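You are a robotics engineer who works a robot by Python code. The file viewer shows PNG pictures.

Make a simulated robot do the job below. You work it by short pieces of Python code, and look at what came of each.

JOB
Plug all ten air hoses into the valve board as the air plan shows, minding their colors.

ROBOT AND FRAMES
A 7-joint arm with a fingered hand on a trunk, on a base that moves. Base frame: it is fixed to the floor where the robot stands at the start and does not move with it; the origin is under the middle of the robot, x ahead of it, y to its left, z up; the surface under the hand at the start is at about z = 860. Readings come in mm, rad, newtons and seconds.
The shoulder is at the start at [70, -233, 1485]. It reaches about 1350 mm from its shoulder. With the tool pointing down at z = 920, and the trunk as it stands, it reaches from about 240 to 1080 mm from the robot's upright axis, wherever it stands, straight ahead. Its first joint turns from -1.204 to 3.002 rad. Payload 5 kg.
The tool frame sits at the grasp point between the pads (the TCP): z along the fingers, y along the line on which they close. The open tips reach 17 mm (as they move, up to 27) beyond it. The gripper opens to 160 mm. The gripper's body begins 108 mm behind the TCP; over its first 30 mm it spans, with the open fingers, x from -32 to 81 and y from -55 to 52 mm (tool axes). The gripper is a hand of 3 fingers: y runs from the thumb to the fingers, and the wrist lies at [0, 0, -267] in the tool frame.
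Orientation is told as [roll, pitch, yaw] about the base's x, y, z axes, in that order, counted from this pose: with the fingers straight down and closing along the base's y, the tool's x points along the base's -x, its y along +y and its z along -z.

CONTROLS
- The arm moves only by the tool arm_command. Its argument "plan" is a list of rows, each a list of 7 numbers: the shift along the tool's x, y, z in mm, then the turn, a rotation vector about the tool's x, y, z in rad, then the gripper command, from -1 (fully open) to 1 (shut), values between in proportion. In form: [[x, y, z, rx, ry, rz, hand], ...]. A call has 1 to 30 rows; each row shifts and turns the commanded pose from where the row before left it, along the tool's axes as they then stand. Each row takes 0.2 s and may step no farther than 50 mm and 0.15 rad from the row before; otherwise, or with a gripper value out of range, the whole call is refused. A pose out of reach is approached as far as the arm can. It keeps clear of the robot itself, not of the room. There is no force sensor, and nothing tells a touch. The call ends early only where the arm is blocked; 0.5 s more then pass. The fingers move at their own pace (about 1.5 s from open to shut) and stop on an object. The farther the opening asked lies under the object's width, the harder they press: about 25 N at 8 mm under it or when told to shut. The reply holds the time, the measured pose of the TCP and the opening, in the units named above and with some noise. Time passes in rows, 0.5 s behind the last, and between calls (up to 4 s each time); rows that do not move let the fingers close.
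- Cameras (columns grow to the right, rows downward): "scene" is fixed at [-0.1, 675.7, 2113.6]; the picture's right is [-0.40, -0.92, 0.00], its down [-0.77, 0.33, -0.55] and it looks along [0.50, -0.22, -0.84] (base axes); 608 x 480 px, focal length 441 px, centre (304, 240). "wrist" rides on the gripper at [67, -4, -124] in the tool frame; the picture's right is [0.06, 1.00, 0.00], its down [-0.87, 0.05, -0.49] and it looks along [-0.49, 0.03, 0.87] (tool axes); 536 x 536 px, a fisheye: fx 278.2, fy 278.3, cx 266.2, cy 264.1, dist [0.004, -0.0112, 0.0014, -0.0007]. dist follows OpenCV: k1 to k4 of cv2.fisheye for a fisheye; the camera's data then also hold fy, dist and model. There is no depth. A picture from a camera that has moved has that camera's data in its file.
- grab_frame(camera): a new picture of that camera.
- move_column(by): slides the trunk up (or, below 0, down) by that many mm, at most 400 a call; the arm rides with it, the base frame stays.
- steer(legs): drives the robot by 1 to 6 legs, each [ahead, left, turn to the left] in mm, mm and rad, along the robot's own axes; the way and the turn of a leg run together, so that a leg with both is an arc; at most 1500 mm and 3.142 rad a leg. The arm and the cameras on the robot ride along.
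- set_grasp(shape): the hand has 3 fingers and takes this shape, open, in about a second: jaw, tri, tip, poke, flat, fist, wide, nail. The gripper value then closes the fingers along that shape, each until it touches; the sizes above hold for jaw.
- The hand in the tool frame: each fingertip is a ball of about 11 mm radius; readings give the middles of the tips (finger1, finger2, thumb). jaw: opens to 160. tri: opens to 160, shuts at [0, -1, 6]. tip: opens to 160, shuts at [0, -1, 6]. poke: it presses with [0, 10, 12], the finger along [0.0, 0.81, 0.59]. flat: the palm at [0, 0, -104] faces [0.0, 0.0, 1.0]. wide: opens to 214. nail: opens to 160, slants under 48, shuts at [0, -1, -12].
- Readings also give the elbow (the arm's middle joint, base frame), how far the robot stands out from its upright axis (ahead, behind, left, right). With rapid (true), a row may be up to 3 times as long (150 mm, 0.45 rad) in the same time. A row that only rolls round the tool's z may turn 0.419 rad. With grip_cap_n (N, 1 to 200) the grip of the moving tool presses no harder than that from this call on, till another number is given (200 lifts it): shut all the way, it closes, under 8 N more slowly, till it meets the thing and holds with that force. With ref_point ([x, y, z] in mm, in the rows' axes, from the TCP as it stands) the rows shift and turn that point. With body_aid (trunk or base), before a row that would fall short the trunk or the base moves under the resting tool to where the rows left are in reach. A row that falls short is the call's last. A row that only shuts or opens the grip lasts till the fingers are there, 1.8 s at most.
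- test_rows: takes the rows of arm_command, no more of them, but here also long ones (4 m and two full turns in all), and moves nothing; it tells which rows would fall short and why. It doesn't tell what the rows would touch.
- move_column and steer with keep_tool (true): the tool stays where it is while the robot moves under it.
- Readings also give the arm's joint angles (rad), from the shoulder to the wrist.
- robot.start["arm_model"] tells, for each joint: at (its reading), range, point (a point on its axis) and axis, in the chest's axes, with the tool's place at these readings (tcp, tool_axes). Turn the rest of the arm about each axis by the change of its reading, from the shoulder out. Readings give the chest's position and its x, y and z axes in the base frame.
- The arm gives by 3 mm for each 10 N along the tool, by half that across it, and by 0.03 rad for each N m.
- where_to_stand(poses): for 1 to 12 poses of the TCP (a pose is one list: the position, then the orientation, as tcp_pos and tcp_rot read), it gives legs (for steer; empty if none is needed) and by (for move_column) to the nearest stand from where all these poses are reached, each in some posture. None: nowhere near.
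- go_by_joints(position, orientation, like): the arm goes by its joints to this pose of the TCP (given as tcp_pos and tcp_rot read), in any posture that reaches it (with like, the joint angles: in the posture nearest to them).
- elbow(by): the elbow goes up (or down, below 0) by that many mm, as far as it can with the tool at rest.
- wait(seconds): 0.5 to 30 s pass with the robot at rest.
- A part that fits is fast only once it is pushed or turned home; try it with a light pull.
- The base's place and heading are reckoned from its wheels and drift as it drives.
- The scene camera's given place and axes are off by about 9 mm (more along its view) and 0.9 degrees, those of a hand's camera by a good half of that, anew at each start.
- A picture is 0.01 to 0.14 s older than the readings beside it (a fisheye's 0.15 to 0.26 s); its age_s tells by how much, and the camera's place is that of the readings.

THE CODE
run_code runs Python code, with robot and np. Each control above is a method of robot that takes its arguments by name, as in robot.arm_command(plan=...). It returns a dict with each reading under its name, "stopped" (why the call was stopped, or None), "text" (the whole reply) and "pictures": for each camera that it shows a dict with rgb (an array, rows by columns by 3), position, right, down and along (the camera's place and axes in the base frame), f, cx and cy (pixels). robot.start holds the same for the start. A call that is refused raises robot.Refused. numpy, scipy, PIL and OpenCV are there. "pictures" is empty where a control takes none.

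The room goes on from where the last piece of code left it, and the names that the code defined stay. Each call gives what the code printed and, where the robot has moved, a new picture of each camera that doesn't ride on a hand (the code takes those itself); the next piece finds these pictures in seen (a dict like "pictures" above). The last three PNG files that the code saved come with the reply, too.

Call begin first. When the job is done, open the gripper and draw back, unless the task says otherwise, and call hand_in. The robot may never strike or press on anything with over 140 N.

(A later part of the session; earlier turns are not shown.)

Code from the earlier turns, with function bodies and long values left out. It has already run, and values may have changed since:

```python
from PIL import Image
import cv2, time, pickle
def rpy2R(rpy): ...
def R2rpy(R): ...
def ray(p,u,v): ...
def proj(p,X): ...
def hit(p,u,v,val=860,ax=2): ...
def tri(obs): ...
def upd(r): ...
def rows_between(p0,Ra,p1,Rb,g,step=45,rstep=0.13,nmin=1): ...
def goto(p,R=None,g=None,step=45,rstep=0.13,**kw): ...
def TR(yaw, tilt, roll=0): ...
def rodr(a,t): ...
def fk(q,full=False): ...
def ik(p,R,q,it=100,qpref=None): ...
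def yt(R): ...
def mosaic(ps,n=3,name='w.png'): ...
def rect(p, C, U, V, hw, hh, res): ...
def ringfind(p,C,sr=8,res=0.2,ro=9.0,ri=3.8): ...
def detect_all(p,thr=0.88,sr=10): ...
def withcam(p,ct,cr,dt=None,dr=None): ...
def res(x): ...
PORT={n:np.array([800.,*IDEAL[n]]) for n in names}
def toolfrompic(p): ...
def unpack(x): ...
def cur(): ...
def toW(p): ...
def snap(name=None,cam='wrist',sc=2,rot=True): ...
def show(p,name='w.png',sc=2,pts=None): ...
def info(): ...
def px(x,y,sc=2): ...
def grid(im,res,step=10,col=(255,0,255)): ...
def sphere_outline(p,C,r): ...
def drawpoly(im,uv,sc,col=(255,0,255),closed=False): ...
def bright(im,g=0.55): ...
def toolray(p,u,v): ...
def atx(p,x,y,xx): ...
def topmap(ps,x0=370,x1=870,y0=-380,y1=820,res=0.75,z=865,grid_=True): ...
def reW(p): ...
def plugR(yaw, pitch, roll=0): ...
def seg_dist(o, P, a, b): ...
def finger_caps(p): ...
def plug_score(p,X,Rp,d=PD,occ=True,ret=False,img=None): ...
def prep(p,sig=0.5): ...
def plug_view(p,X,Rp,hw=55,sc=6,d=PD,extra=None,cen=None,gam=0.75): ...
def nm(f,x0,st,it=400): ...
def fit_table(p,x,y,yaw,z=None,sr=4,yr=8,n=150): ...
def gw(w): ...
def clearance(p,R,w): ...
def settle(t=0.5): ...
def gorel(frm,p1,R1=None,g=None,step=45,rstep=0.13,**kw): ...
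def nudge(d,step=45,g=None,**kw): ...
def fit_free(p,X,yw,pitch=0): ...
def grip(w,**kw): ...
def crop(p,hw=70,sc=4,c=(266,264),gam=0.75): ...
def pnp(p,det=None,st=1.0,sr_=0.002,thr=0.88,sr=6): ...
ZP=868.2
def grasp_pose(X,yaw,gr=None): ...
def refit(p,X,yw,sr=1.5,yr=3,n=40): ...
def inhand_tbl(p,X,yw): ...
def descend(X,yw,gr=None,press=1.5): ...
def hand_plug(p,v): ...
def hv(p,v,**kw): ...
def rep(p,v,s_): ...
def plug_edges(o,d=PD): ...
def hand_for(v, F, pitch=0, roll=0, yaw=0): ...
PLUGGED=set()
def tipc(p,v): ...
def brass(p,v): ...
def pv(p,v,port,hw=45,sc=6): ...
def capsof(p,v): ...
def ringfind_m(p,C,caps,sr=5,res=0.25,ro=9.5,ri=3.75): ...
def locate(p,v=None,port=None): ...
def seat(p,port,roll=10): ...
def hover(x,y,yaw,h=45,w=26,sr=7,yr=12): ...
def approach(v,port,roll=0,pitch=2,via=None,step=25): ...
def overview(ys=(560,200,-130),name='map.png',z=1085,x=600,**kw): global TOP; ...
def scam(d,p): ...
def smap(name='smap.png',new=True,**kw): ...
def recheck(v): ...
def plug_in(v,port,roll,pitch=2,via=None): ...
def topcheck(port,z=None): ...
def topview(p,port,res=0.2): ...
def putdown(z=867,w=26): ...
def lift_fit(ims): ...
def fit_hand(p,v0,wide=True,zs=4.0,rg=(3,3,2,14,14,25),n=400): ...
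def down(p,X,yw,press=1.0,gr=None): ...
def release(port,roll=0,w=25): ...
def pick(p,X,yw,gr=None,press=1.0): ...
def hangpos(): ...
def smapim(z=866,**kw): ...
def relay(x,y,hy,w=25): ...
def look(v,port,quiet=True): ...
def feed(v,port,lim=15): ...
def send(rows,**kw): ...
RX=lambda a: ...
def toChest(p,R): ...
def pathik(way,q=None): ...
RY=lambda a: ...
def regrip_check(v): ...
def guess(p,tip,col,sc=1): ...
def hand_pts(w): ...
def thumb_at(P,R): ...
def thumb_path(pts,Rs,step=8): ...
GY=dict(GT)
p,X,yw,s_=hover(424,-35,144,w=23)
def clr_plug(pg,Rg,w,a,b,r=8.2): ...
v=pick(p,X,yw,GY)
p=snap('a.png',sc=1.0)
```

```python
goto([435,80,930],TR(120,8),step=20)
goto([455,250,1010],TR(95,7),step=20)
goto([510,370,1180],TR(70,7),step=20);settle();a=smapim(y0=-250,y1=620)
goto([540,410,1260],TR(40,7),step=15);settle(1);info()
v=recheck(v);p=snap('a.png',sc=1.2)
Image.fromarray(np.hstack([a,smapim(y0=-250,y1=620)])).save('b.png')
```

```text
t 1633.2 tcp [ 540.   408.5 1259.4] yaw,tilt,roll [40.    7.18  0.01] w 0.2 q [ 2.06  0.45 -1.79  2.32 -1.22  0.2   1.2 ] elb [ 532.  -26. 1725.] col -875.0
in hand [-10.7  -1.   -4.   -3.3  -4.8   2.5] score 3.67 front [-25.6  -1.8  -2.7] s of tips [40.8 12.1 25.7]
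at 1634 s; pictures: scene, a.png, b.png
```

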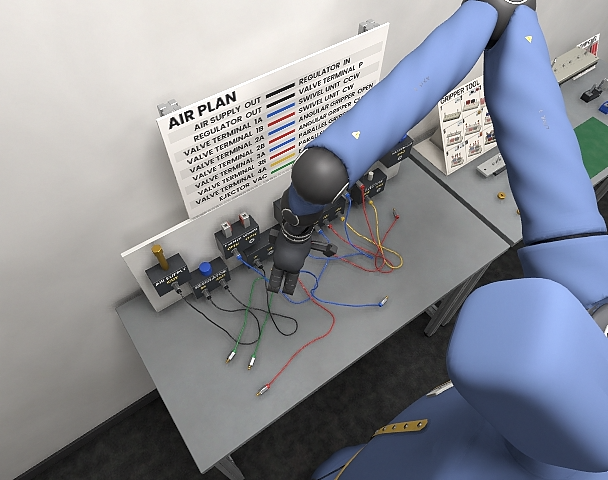

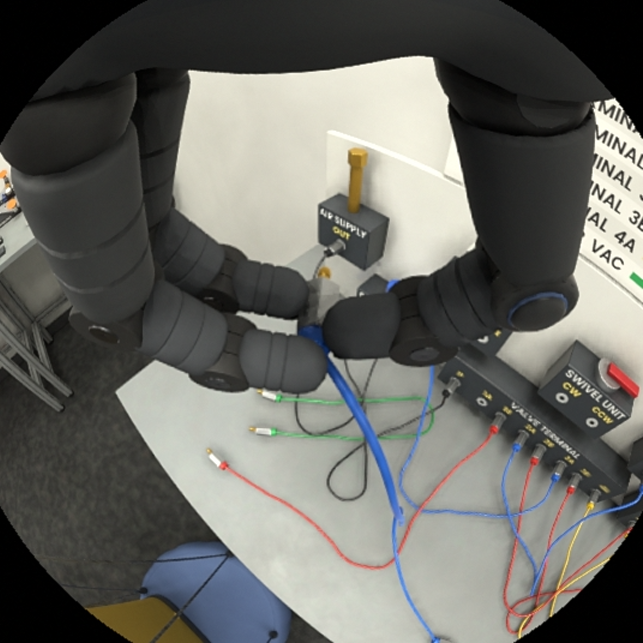

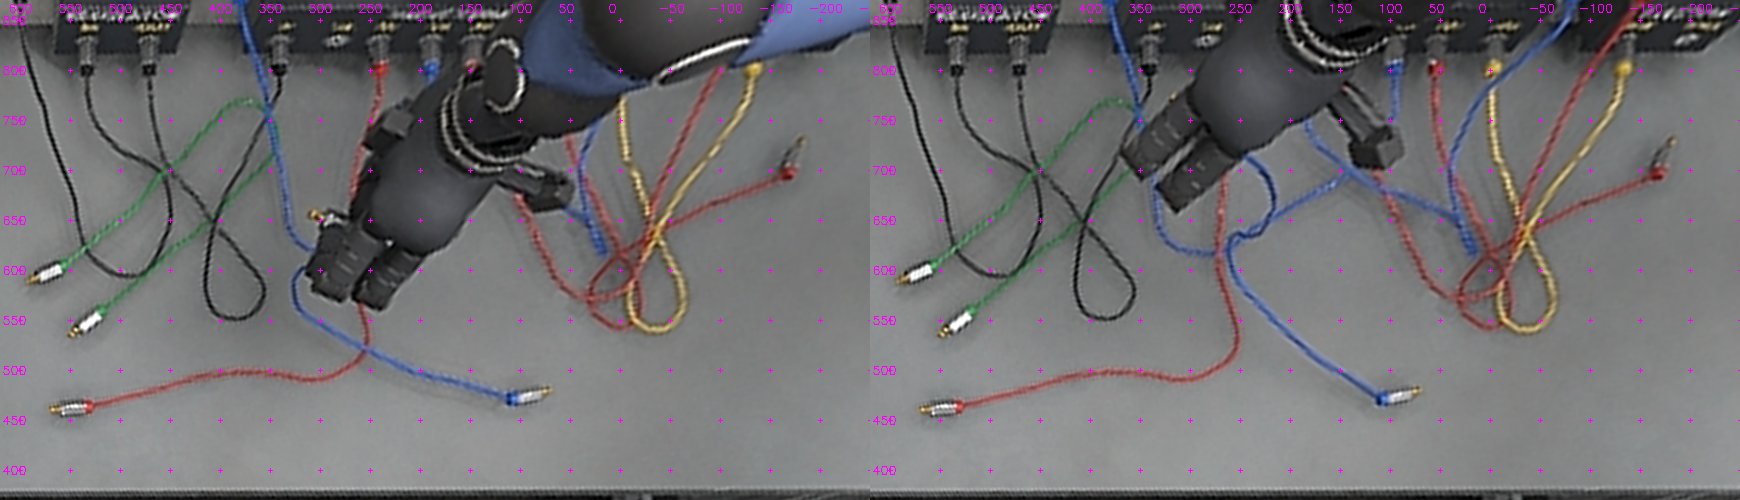

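```python
goto([590,310,1080],TR(15,7),step=25)
goto([660,270,980],TR(4,7,-2),step=20)
goto([715,290,940],TR(4,7,-3),step=15);settle();info()
v=regrip_check(v)
for roll in (-5,-3,-1):
    pg,Rg=hand_for(v,PORT['1A'],2,roll)
    print(roll,[[clr_plug(pg,Rg,w,[800,y,920],[769,y,920]) for y in (355,260)] for w in (8,19,22)],clearance(pg,Rg,8))
```

```text
t 1640.0 tcp [716.4 290.7 938.9] yaw,tilt,roll [ 3.92  6.92 -2.65] w 0.2 q [ 1.62  0.5  -2.08  1.86 -1.1  -0.22  1.27] elb [ 580.  -53. 1500.] col -882.0
in hand [-11.1  -1.   -3.5  -3.2  -1.6   3.5] score 3.44 front [-26.1  -1.8  -3.1] s of tips [40.9 12.1 25.7]
-5 [[1.0, 1.2], [-2.1, -1.0], [-2.8, -1.6]] (-0.3, array([   0.,    0., -267.]))
-3 [[2.5, -0.1], [-0.4, -2.2], [-1.1, -2.8]] (-0.0, array([   0.,    0., -267.]))
-1 [[4.0, -1.4], [1.3, -3.4], [0.7, -4.1]] (0.1, array([   0.,    0., -267.]))
at 1640 s; pictures: scene, w2.png
```

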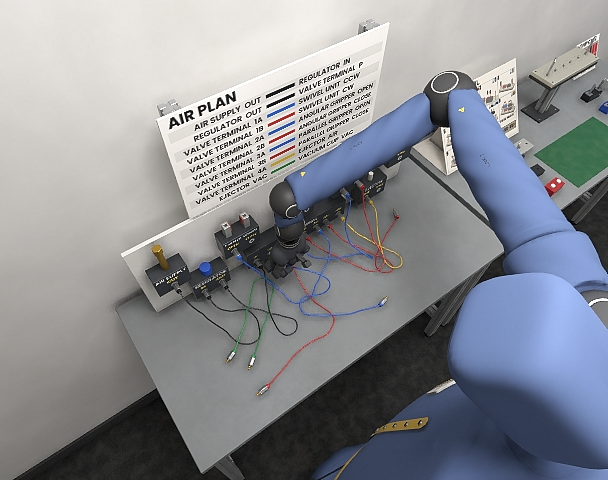

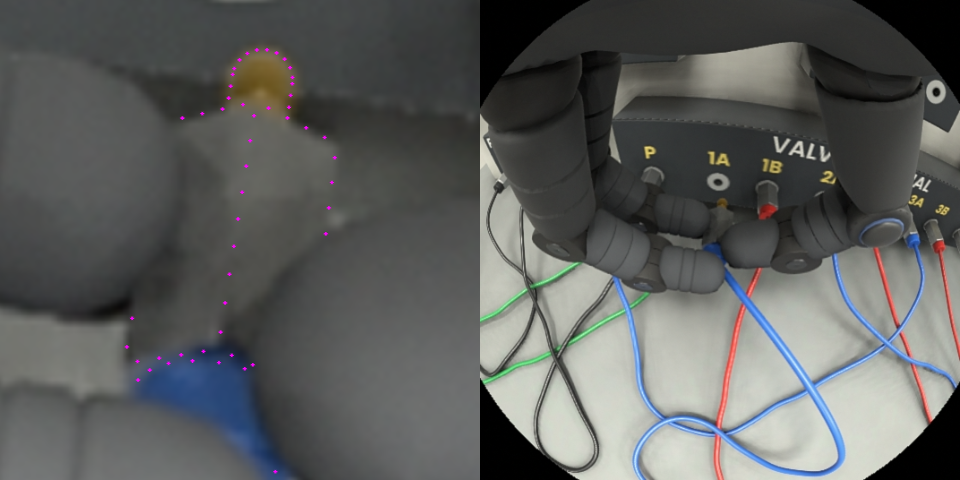

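```python
def plug_in2(v,port,roll,pitch=2):
    p,e=approach(v,port,roll,pitch)
    X,Rp=hand_plug(p,v);b,n=brass(p,v);d=b-proj(p,X+8.0*Rp[:,0]);print('brass offset',d.round(1))
    if n<30 or abs(d[0])>1.5 or abs(d[1])>3.5:
        Image.fromarray(pv(p,v,port)).save('w1.png');print('CHECK the grip');return False
    ok,cmd=feed(v,port);return ok
def release2(port,w=20):
    grip(w);nudge([-10,0,1.5],step=5);nudge([-14,0,3],step=7);settle();grip(26);nudge([-5,0,28],step=12);nudge([-15,0,8]);settle()
    PLUGGED.add(port);p=snap()
    a=cv2.resize(np.rot90(bright(p['rgb'],0.8),2),(536,536),interpolation=cv2.INTER_CUBIC);c=np.round(proj(p,PORT[port]-[12,0,0])).astype(int)
    Image.fromarray(np.hstack([a,crop(p,67,4,c,0.6)])).save('rel.png')
ok=plug_in2(v,'1A',-4.5,3.5);print(ok)
if ok: release2('1A')
```

```text
clearance at home (1.7, array([-15.,  15., -12.]))
t 1641.9 tcp [736.7 300.4 915.9] yaw,tilt,roll [ 3.19  4.76 -5.11] w 0.2 q [ 1.59  0.43 -2.08  1.75 -1.13 -0.18  1.25] elb [ 595.  -19. 1484.] col -882.0
brass offset [-0.4  1.1]
(-10.3 -0.2 0.5) (-3.3 -0.4 -0.2) (-1.7 0.3 -0.2) | (-0.5 0.3 1.1) (3.5 0.0 -0.0) (4.2 -0.1 0.8) (6.5 -0.2 0.6) (7.5 -0.2 0.4) (8.5 -0.4 0.7) (12.7 -0.6 0.2) pull (12.4 -0.7 0.4) cmd 15.3 ok True
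True
grip 20 20.5 [[15.0, 21.3, -11.5], [-14.7, 18.7, -13.1], [0.5, -23.0, -13.1]]
grip 26 24.3 [[14.8, 23.9, -12.3], [-14.7, 23.9, -11.1], [0.6, -24.7, -12.2]]
at 1663 s; pictures: scene, feed.png, rel.png
```

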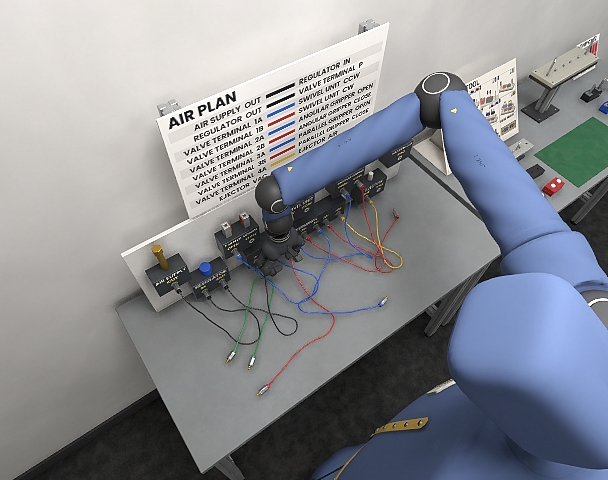

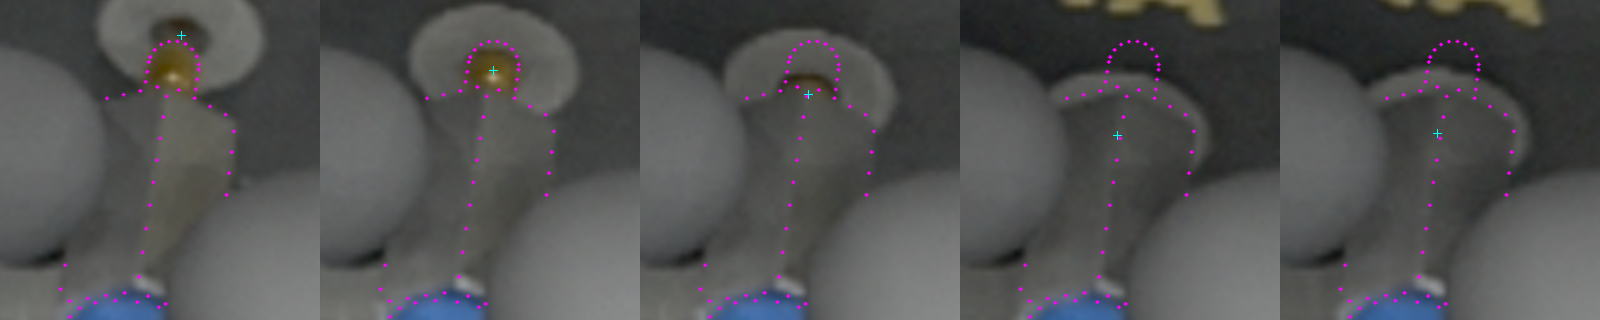

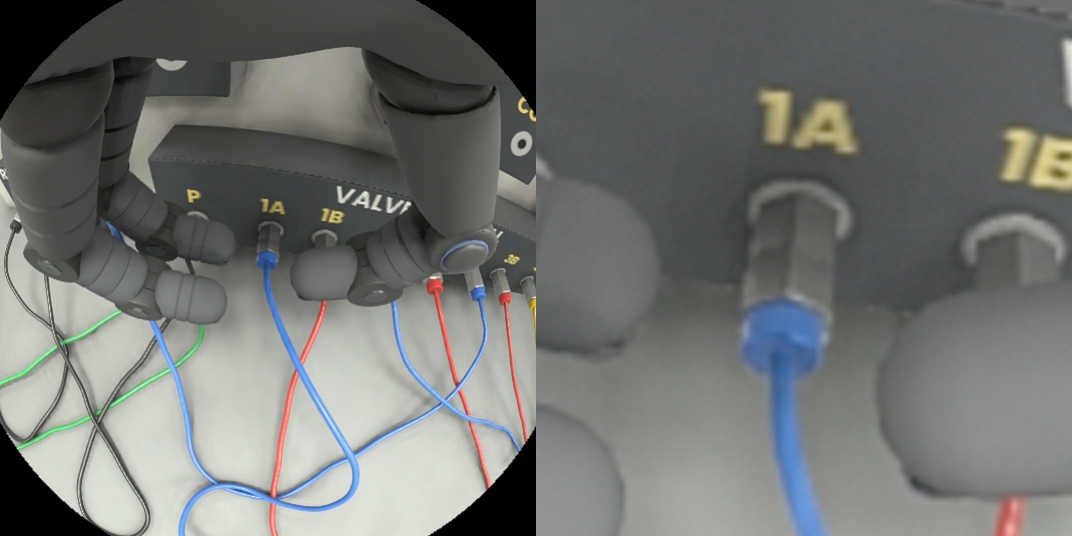

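```python
goto([660,280,1060],TR(10,0),step=25)
goto([650,260,1090],TR(95,0),step=25)
goto([660,270,1060],TR(180,-6),step=25)
TOPV={}
def tv(p,port):
    im=np.ascontiguousarray(topview(p,port,.15));im=bright(im,0.7).copy();cv2.putText(im,port,(4,im.shape[0]-8),0,0.7,(255,0,255),2);TOPV[port]=im;return im
p=topcheck('1A',1000);tv(p,'1A');tv(p,'P')
p=topcheck('1B',1000);tv(p,'1B');tv(p,'2A')
p=topcheck('2B',1000);tv(p,'2B');tv(p,'3A');tv(p,'3B');show(p,'a.png',1.4)
Image.fromarray(np.hstack([TOPV[k] for k in ('P','1A','1B','2A','2B','3A','3B')])).save('b.png')
goto([650,200,1080],step=30);goto([630,200,1100],TR(95,0),step=30)
```

```text
1A (30.7, array([  65.,   -4., -128.]))
1B (30.7, array([  65.,   -4., -128.]))
2B (30.7, array([  65.,   -4., -128.]))
at 1679 s; pictures: scene, a.png, b.png
```

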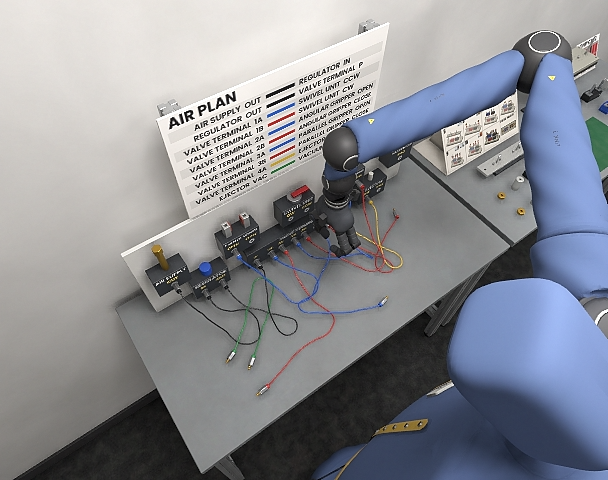

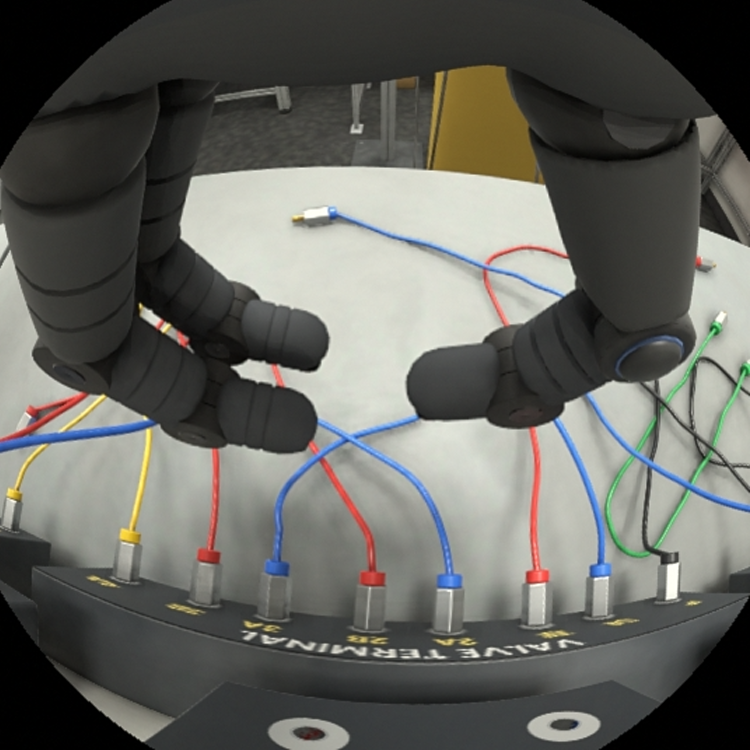

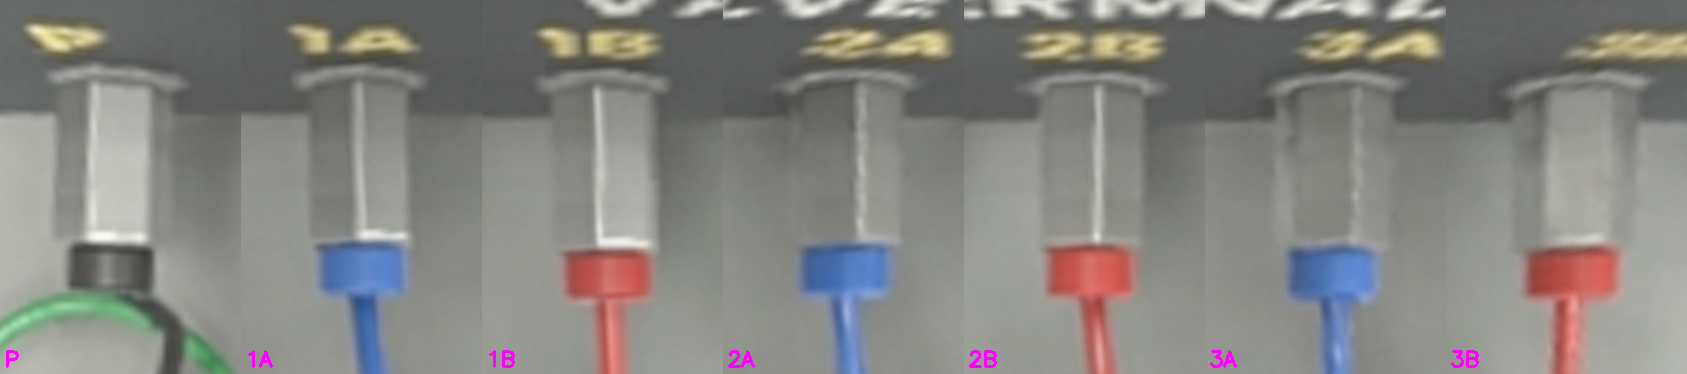

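```python
goto([540,150,1060],TR(10,0),step=35)
goto([480,105,980],TR(-65,4),step=30);settle()
p=snap();Image.fromarray(topmap([p],x0=400,x1=600,y0=0,y1=220,res=0.35,z=868)).save('b.png');show(p,'a.png',1.2)
```

```text
at 1685 s; pictures: scene, b.png, a.png
```

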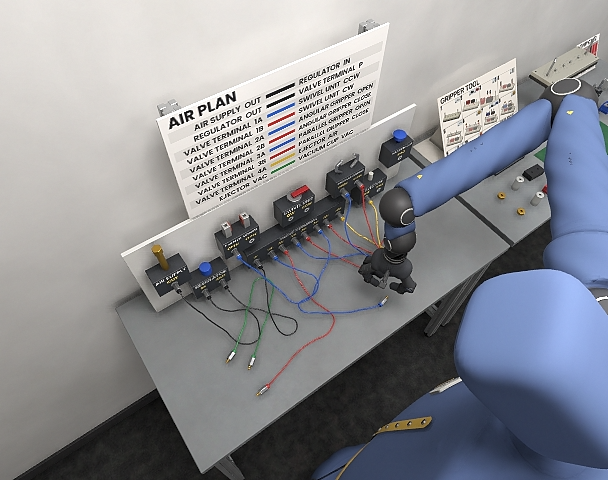

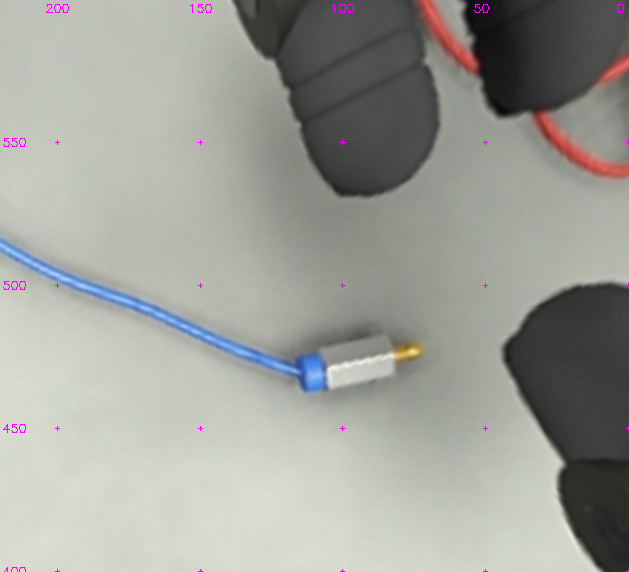

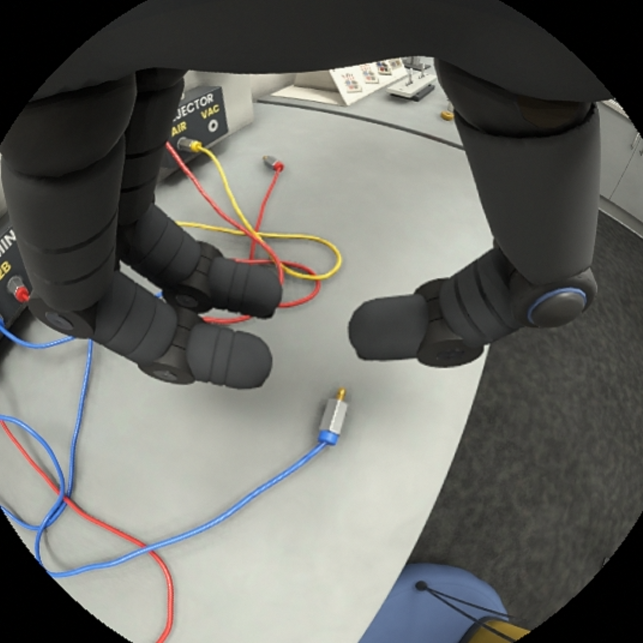

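```python
p,X,yw,s_=hover(474,93,-79)
GY['s']=25.0
if s_>3.3: v=pick(p,X,yw,GY)
p=snap('a.png',sc=1.0)
```

```text
t 1686.9 tcp [472.5 106.8 904.9] yaw,tilt,roll [-67.93   5.71  -0.94] w 24.3 q [ 1.47  0.91 -2.09  2.28 -1.23 -0.48  2.53] elb [ 441. -242. 1445.] col -888.0
plug [475.891  83.871 868.2  ] -78.0 4.53
plug [475.154  84.219 868.2  ] -76.8 4.18
 down: s,n 23.4 -0.8 h -4.9 phi 10.8 z 864.1 862.8 4.12
 down: s,n 24.9 -1.6 h -6.2 phi 10.6 z 861.9 862.2 4.12
grip 0 13.2 [[15.5, 22.4, -14.7], [-15.1, 12.6, -10.4], [0.2, -18.0, -12.8]]
grip 0 2.9 [[15.5, 7.5, -17.3], [-14.7, 14.1, -9.0], [-0.2, -14.1, -13.4]]
in hand [-11.3   0.2  -3.7 -14.2  -3.2  -8.1] score 4.25 front [-25.9  -3.5  -2.8] s of tips [43.5 15.5 22.8]
at 1701 s; pictures: scene, pick.png, a.png
```

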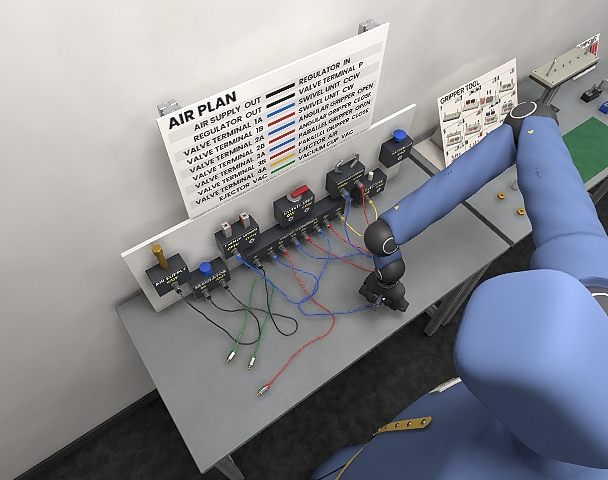

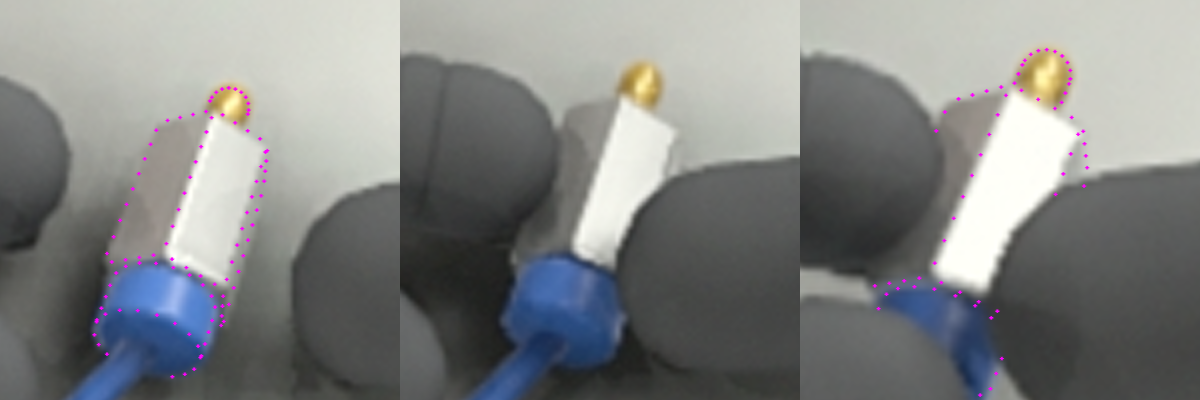

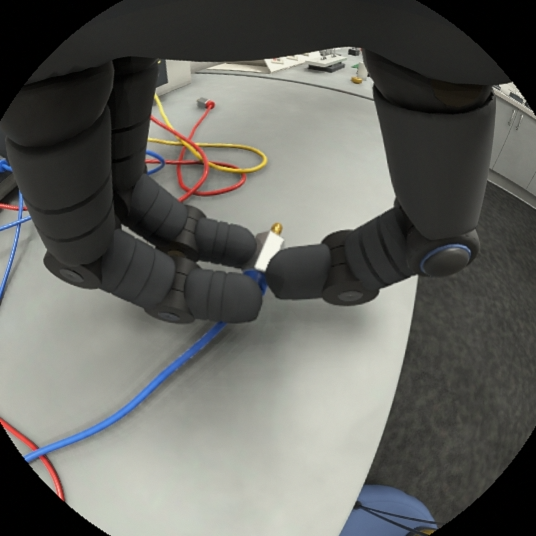

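```python
goto([520,140,1020],TR(-50,7),step=20)
goto([570,170,1220],TR(-10,7),step=25)
goto([620,160,1100],TR(14,7),step=25)
pt,Rt=hand_for(v,PORT['CCW']+[-80,0,10],3,-2);print(pt)
goto(pt,Rt,step=20,rstep=0.1);settle(1);info()
v=regrip_check(v)
for roll in (-8,-4,0): print(clearance(*hand_for(v,PORT['CCW'],3,roll),8))
```

```text
[ 694.532  156.894 1044.485]
t 1710.9 tcp [ 694.9  158.7 1044.4] yaw,tilt,roll [13.9   5.77 -3.17] w 2.3 q [ 1.87  0.74 -2.17  2.03 -1.12 -0.09  1.  ] elb [ 497. -171. 1590.] col -875.0
in hand [-11.9  -0.5  -3.6 -14.9  -1.8  -6.6] score 4.15 front [-26.4  -4.4  -3.1] s of tips [44.  14.9 23.7]
(5.6, array([-15.,  15., -12.]))
(5.7, array([-15.,  15., -12.]))
(5.7, array([-15.,  15., -12.]))
at 1711 s; pictures: scene, w2.png
```

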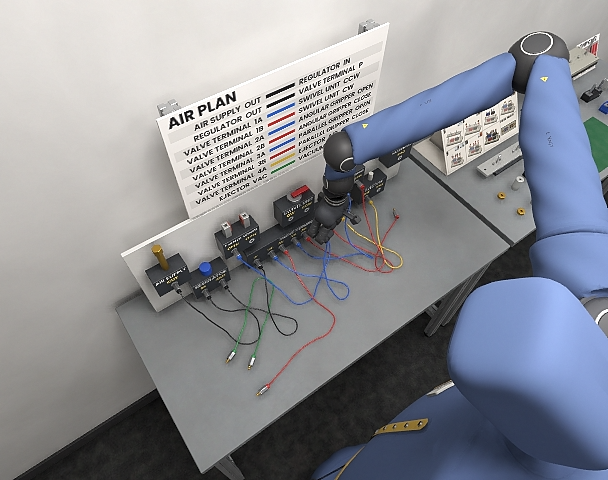

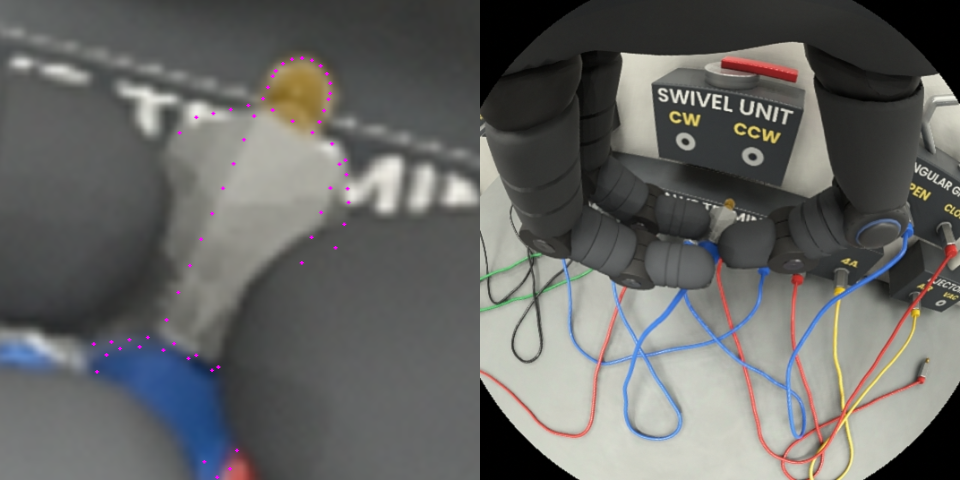

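```python
ok=plug_in(v,'CCW',-2,3);print(ok)
```

```text
clearance at home (5.7, array([-15.,  15., -12.]))
t 1712.5 tcp [ 736.2  157.1 1034.8] yaw,tilt,roll [14.82  4.28 -3.35] w 2.5 q [ 1.84  0.7  -2.15  1.91 -1.12 -0.04  0.91] elb [ 509. -155. 1583.] col -875.0
brass offset [-1.3  0.6]
(-9.9 -0.6 1.3) (-3.4 -0.2 -0.5) (-1.8 -0.4 -1.0) (-2.7 -0.5 -0.0) | (-0.4 0.3 0.3) (1.8 0.7 -0.3) (4.0 0.7 -0.3) (7.1 0.5 -0.7) (7.5 0.3 -0.3) (9.6 0.3 -1.5) (11.1 0.2 0.4) (12.3 -0.0 0.3) pull (11.5 0.2 1.7) cmd 15.8 ok True
grip 25 24.2 [[15.3, 22.2, -11.8], [-14.6, 22.9, -11.1], [0.5, -25.1, -12.9]]
True
at 1731 s; pictures: scene, feed.png, rel.png
```

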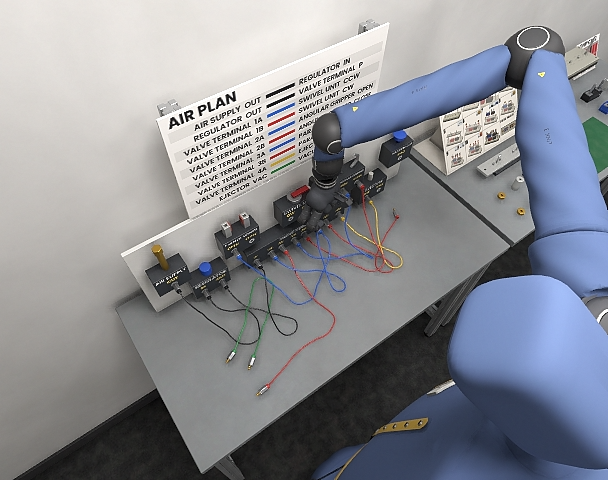

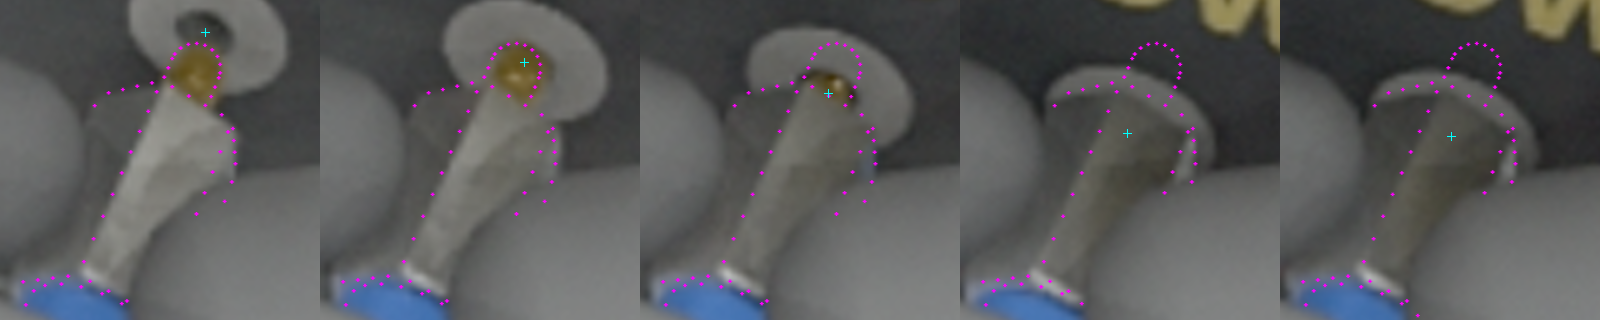

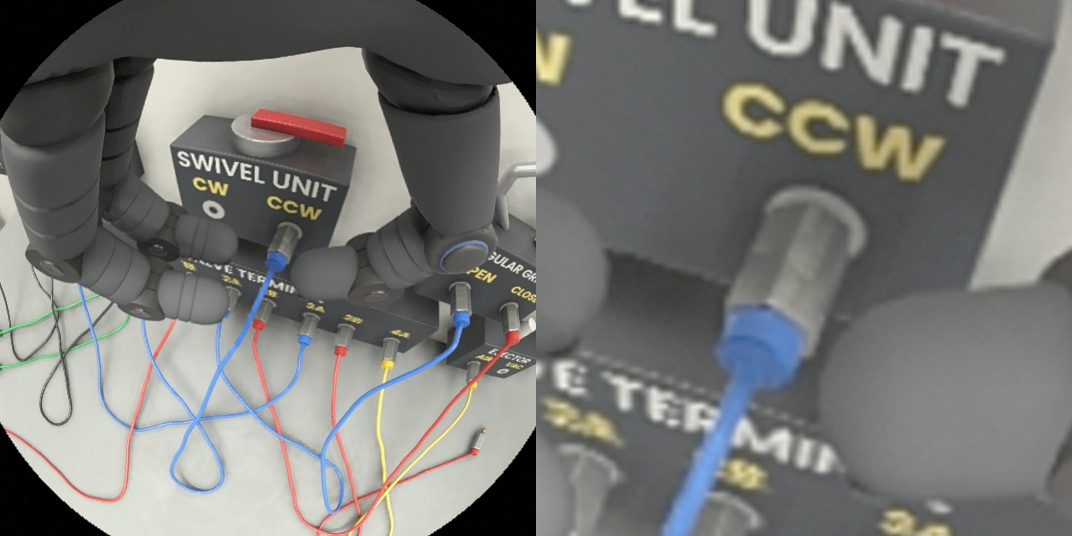

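```python
goto([630,170,1130],TR(15,0),step=30)
goto([490,500,1060],TR(85,0),step=45)
goto([465,525,965],TR(100,4),step=30);settle()
p=snap();Image.fromarray(topmap([p],x0=390,x1=620,y0=430,y1=650,res=0.35,z=868)).save('b.png');show(p,'a.png',1.2)
```

```text
at 1737 s; pictures: scene, b.png, a.png
```

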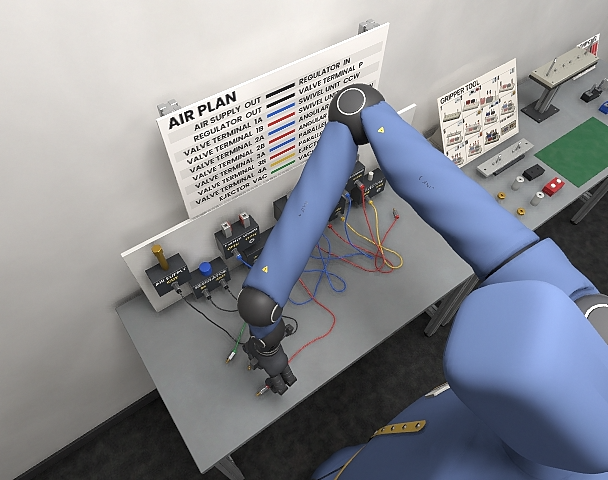

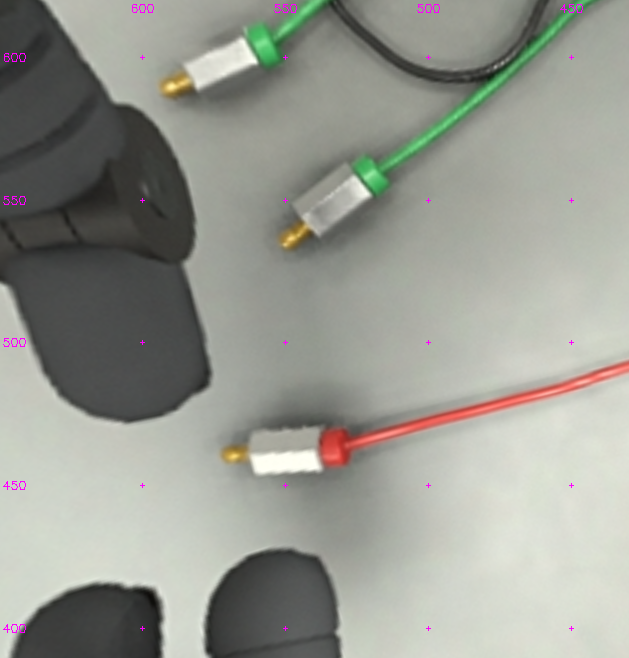

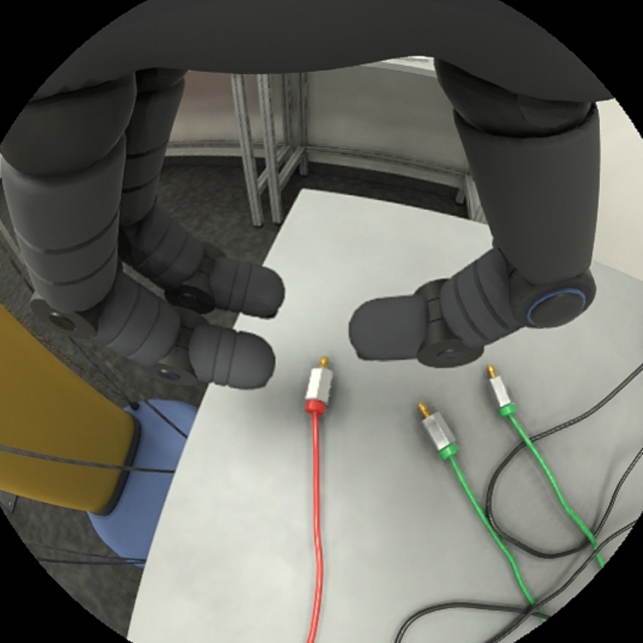

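```python
p,X,yw,s_=hover(462,551,94)
if s_>3.3: v=pick(p,X,yw,GY)
p=snap('a.png',sc=1.0)
```

```text
t 1738.9 tcp [463.8 538.4 903.5] yaw,tilt,roll [104.67   5.98  -0.66] w 24.9 q [ 1.62  0.07 -2.14  2.08 -0.94 -0.25  0.1 ] elb [ 632.  180. 1480.] col -863.0
plug [462.126 561.091 868.2  ] 94.6 4.63
plug [462.446 558.902 868.2  ] 93.8 4.25
 down: s,n 25.9 -1.9 h -6.8 phi 9.1 z 861.5 862.1 4.3
grip 0 3.8 [[15.5, 10.2, -12.1], [-14.9, 13.5, -11.0], [0.6, -16.7, -13.4]]
grip 0 0.0 [[15.1, 4.7, -13.5], [-14.4, 13.8, -10.5], [-0.5, -14.0, -12.2]]
in hand [-12.5  -0.1  -4.   -7.3  -9.2   0.4] score 3.96 front [-27.2  -2.   -1.6] s of tips [44.2 16.  26.3]
at 1750 s; pictures: scene, pick.png, a.png
```

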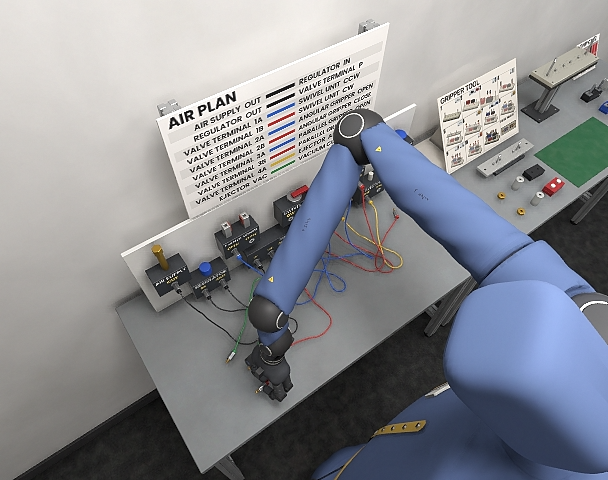

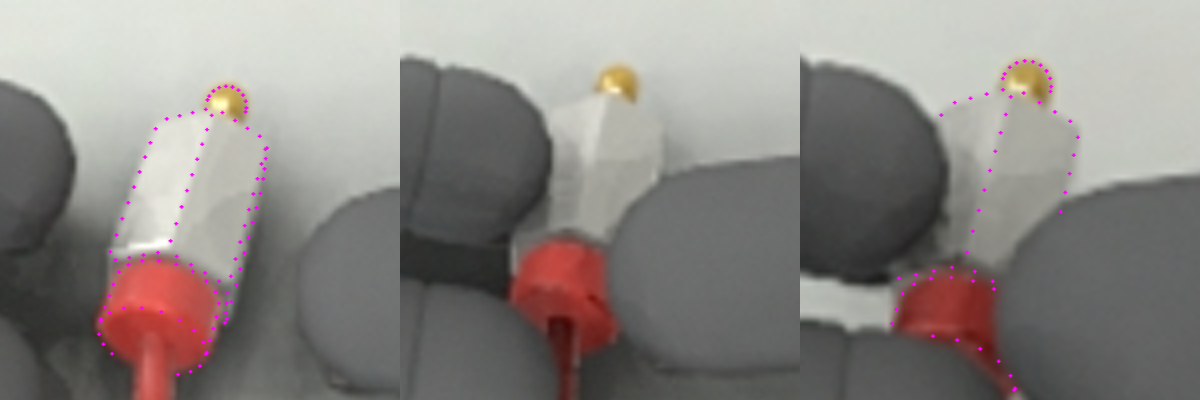

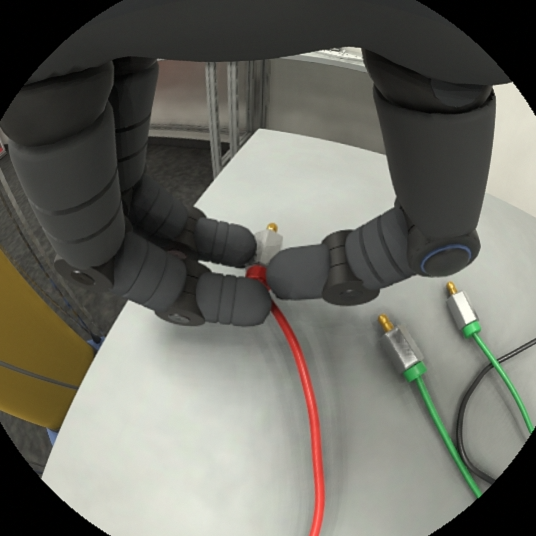

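```python
goto([490,450,1000],TR(85,8),step=20)
goto([540,310,1150],TR(40,8),step=25)
goto([620,235,1100],TR(8,9,-3),step=25)
pt,Rt=hand_for(v,PORT['CW']+[-80,0,10],2,-5);print(pt)
goto(pt,Rt,step=20,rstep=0.1);settle(1);info()
v=regrip_check(v)
c=clearance(*hand_for(v,PORT['CW'],2,-5),8);print(c)
if c[0]>0:
    ok=plug_in(v,'CW',-5,2);print(ok)
```

```text
[ 693.583  217.958 1043.305]
t 1759.4 tcp [ 694.4  218.1 1043.8] yaw,tilt,roll [ 6.83 10.7  -6.34] w 0.0 q [ 1.85  0.61 -2.16  2.08 -1.15 -0.21  1.28] elb [ 538. -110. 1599.] col -875.0
in hand [-13.2  -0.2  -3.8  -7.1  -8.8  -2.6] score 3.83 front [-27.9  -2.   -1.5] s of tips [44.8 16.6 27.1]
(5.6, array([-15.,  15., -12.]))
clearance at home (5.6, array([-15.,  15., -12.]))
t 1761.1 tcp [ 735.6  218.9 1033.7] yaw,tilt,roll [ 6.96 10.13 -6.63] w 0.0 q [ 1.83  0.58 -2.16  1.96 -1.13 -0.17  1.21] elb [ 546.  -95. 1594.] col -875.0
brass offset [-1.   1.7]
(-10.3 -1.3 -0.2) (-2.6 -0.5 -0.3) | (0.5 -0.4 -0.2) (2.4 -0.4 -0.1) (3.8 -0.6 0.6) (5.5 -0.3 -0.1) (6.3 -0.5 -0.3) (7.2 -0.8 0.4) (10.6 -0.4 -0.7) (11.1 -0.7 0.5) pull (10.6 -0.3 0.8) cmd 15.9 ok True
grip 25 25.6 [[15.2, 23.4, -11.1], [-14.4, 21.9, -11.8], [0.1, -24.6, -13.2]]
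True
at 1779 s; pictures: scene, w2.png, feed.png, rel.png
```

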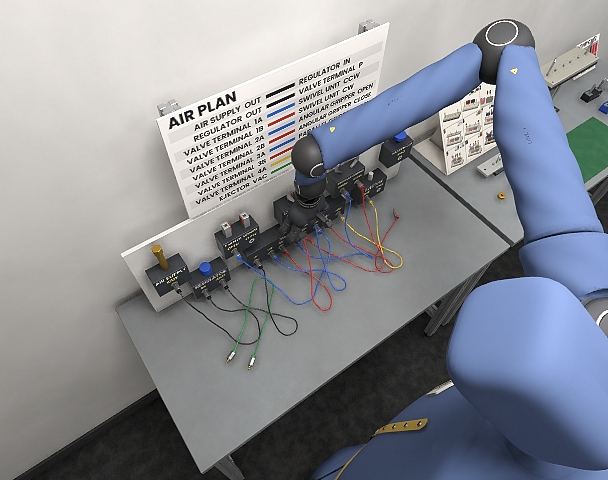

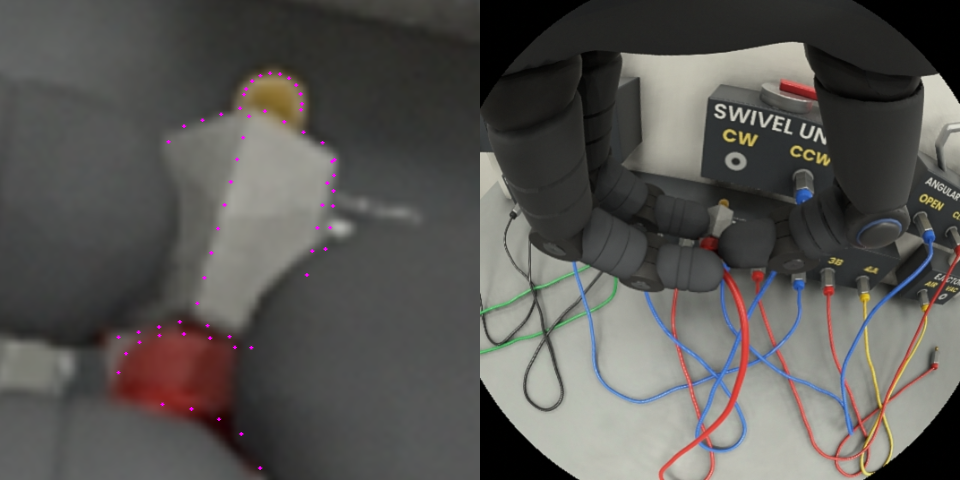

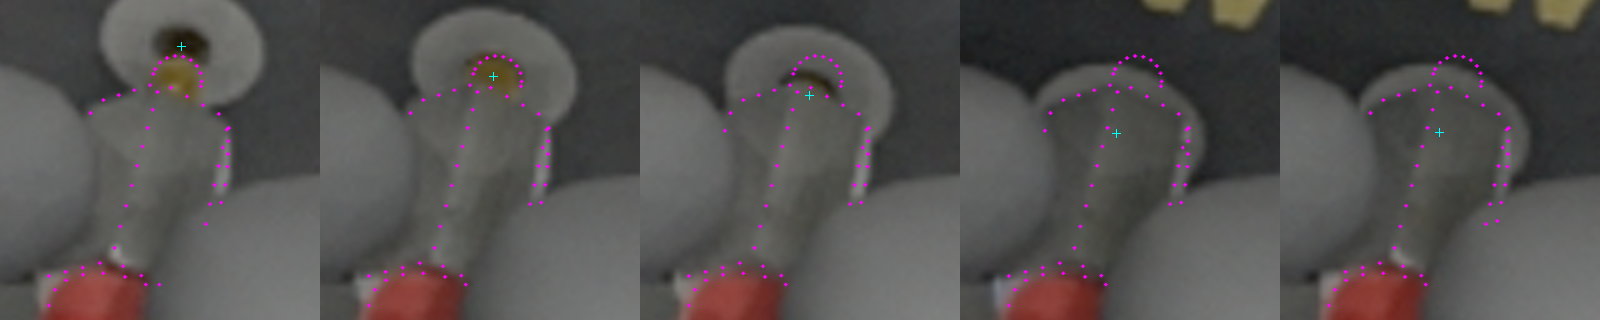

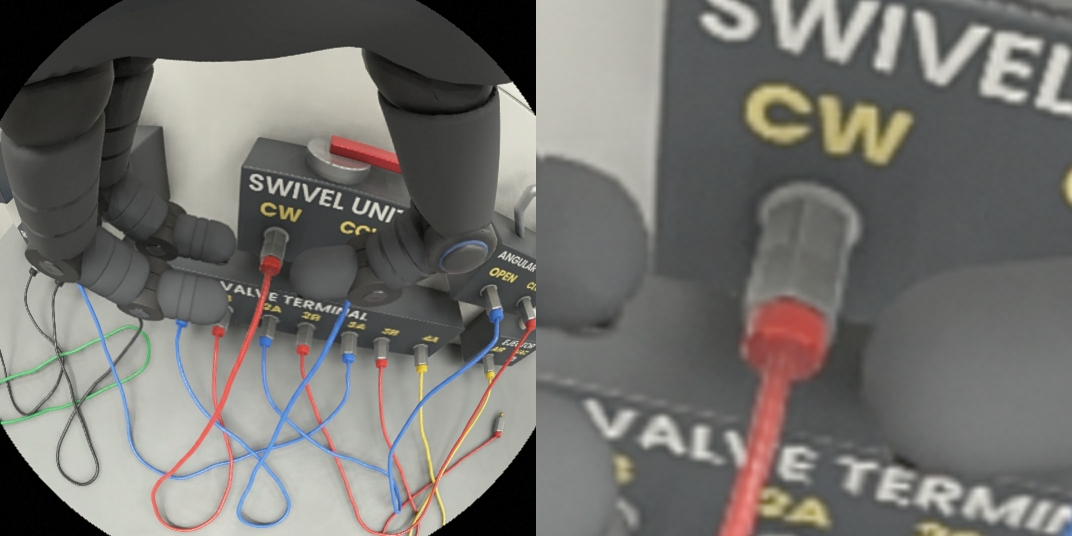

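```python
goto([620,220,1150],TR(5,0),step=30)
goto([590,-60,1130],TR(0,-10),step=45);settle()
p1=snap();Image.fromarray(topmap([p1],x0=480,x1=800,y0=-230,y1=200,res=0.45,z=868)).save('c.png')
goto([660,-190,1050],TR(-10,0),step=35)
p,X,yw,s_=hover(708,-172,-22)
show(p,'a.png',1.2);Image.fromarray(plug_view(p,X,plugR(yw,0),hw=50,sc=5)).save('b.png')
```

```text
t 1787.4 tcp [ 696.6 -168.8  904.6] yaw,tilt,roll [-11.36   6.    -0.7 ] w 25.7 q [ 1.64  1.16 -2.12  1.71 -1.01 -0.13  0.73] elb [ 324. -320. 1472.] col -865.0
plug [ 718.787 -177.073  868.2  ] -23.8 4.62
at 1787 s; pictures: scene, c.png, a.png, b.png
```

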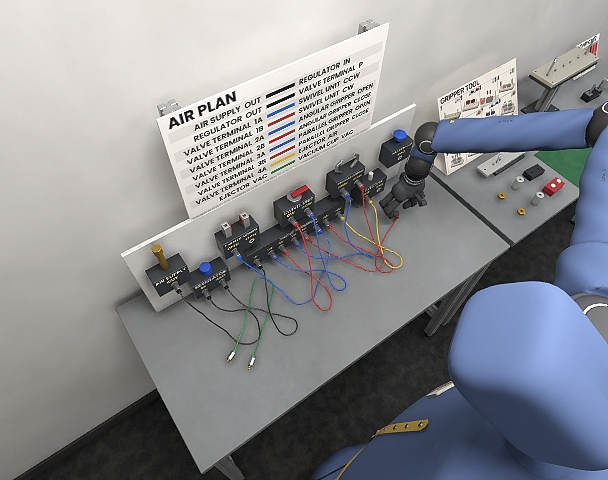

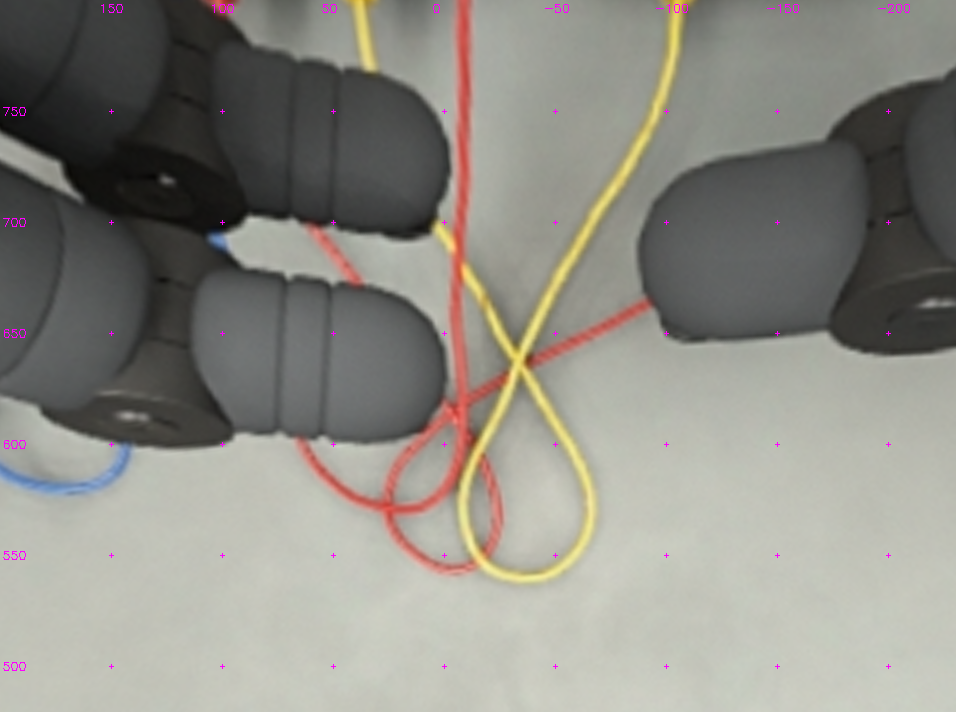

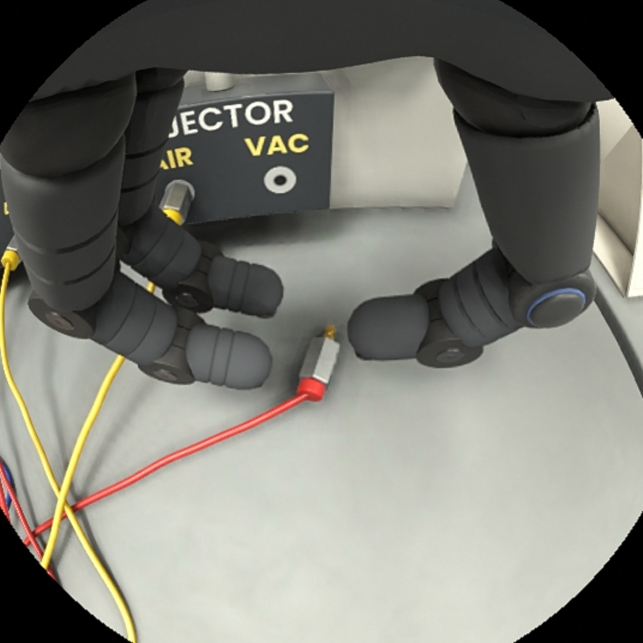

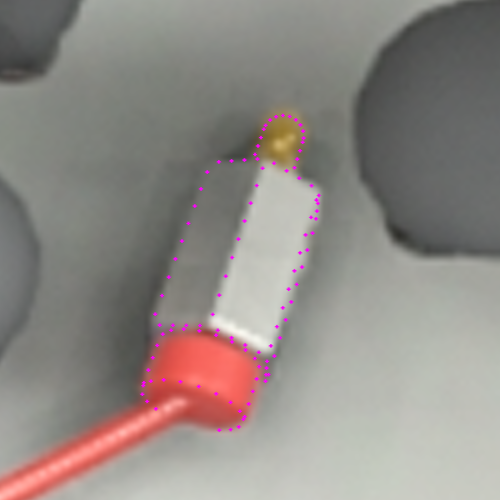

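```python
v=pick(p,X,yw,GY)
p=snap('a.png',sc=1.0)
```

```text
plug [ 719.821 -178.088  868.2  ] -23.5 4.25
 down: s,n 23.9 0.7 h -9.0 phi 9.2 z 862.0 863.0 4.09
grip 0 13.6 [[14.9, 22.1, -13.9], [-15.5, 12.5, -11.2], [-0.2, -17.4, -13.2]]
grip 0 3.0 [[15.1, 9.1, -17.3], [-15.5, 14.9, -9.8], [-0.1, -13.4, -13.2]]
in hand [-10.6   1.6  -4.  -15.   -4.8  -7.8] score 4.06 front [-25.1  -2.2  -2.8] s of tips [42.8 14.2 22. ]
at 1798 s; pictures: scene, pick.png, a.png
```

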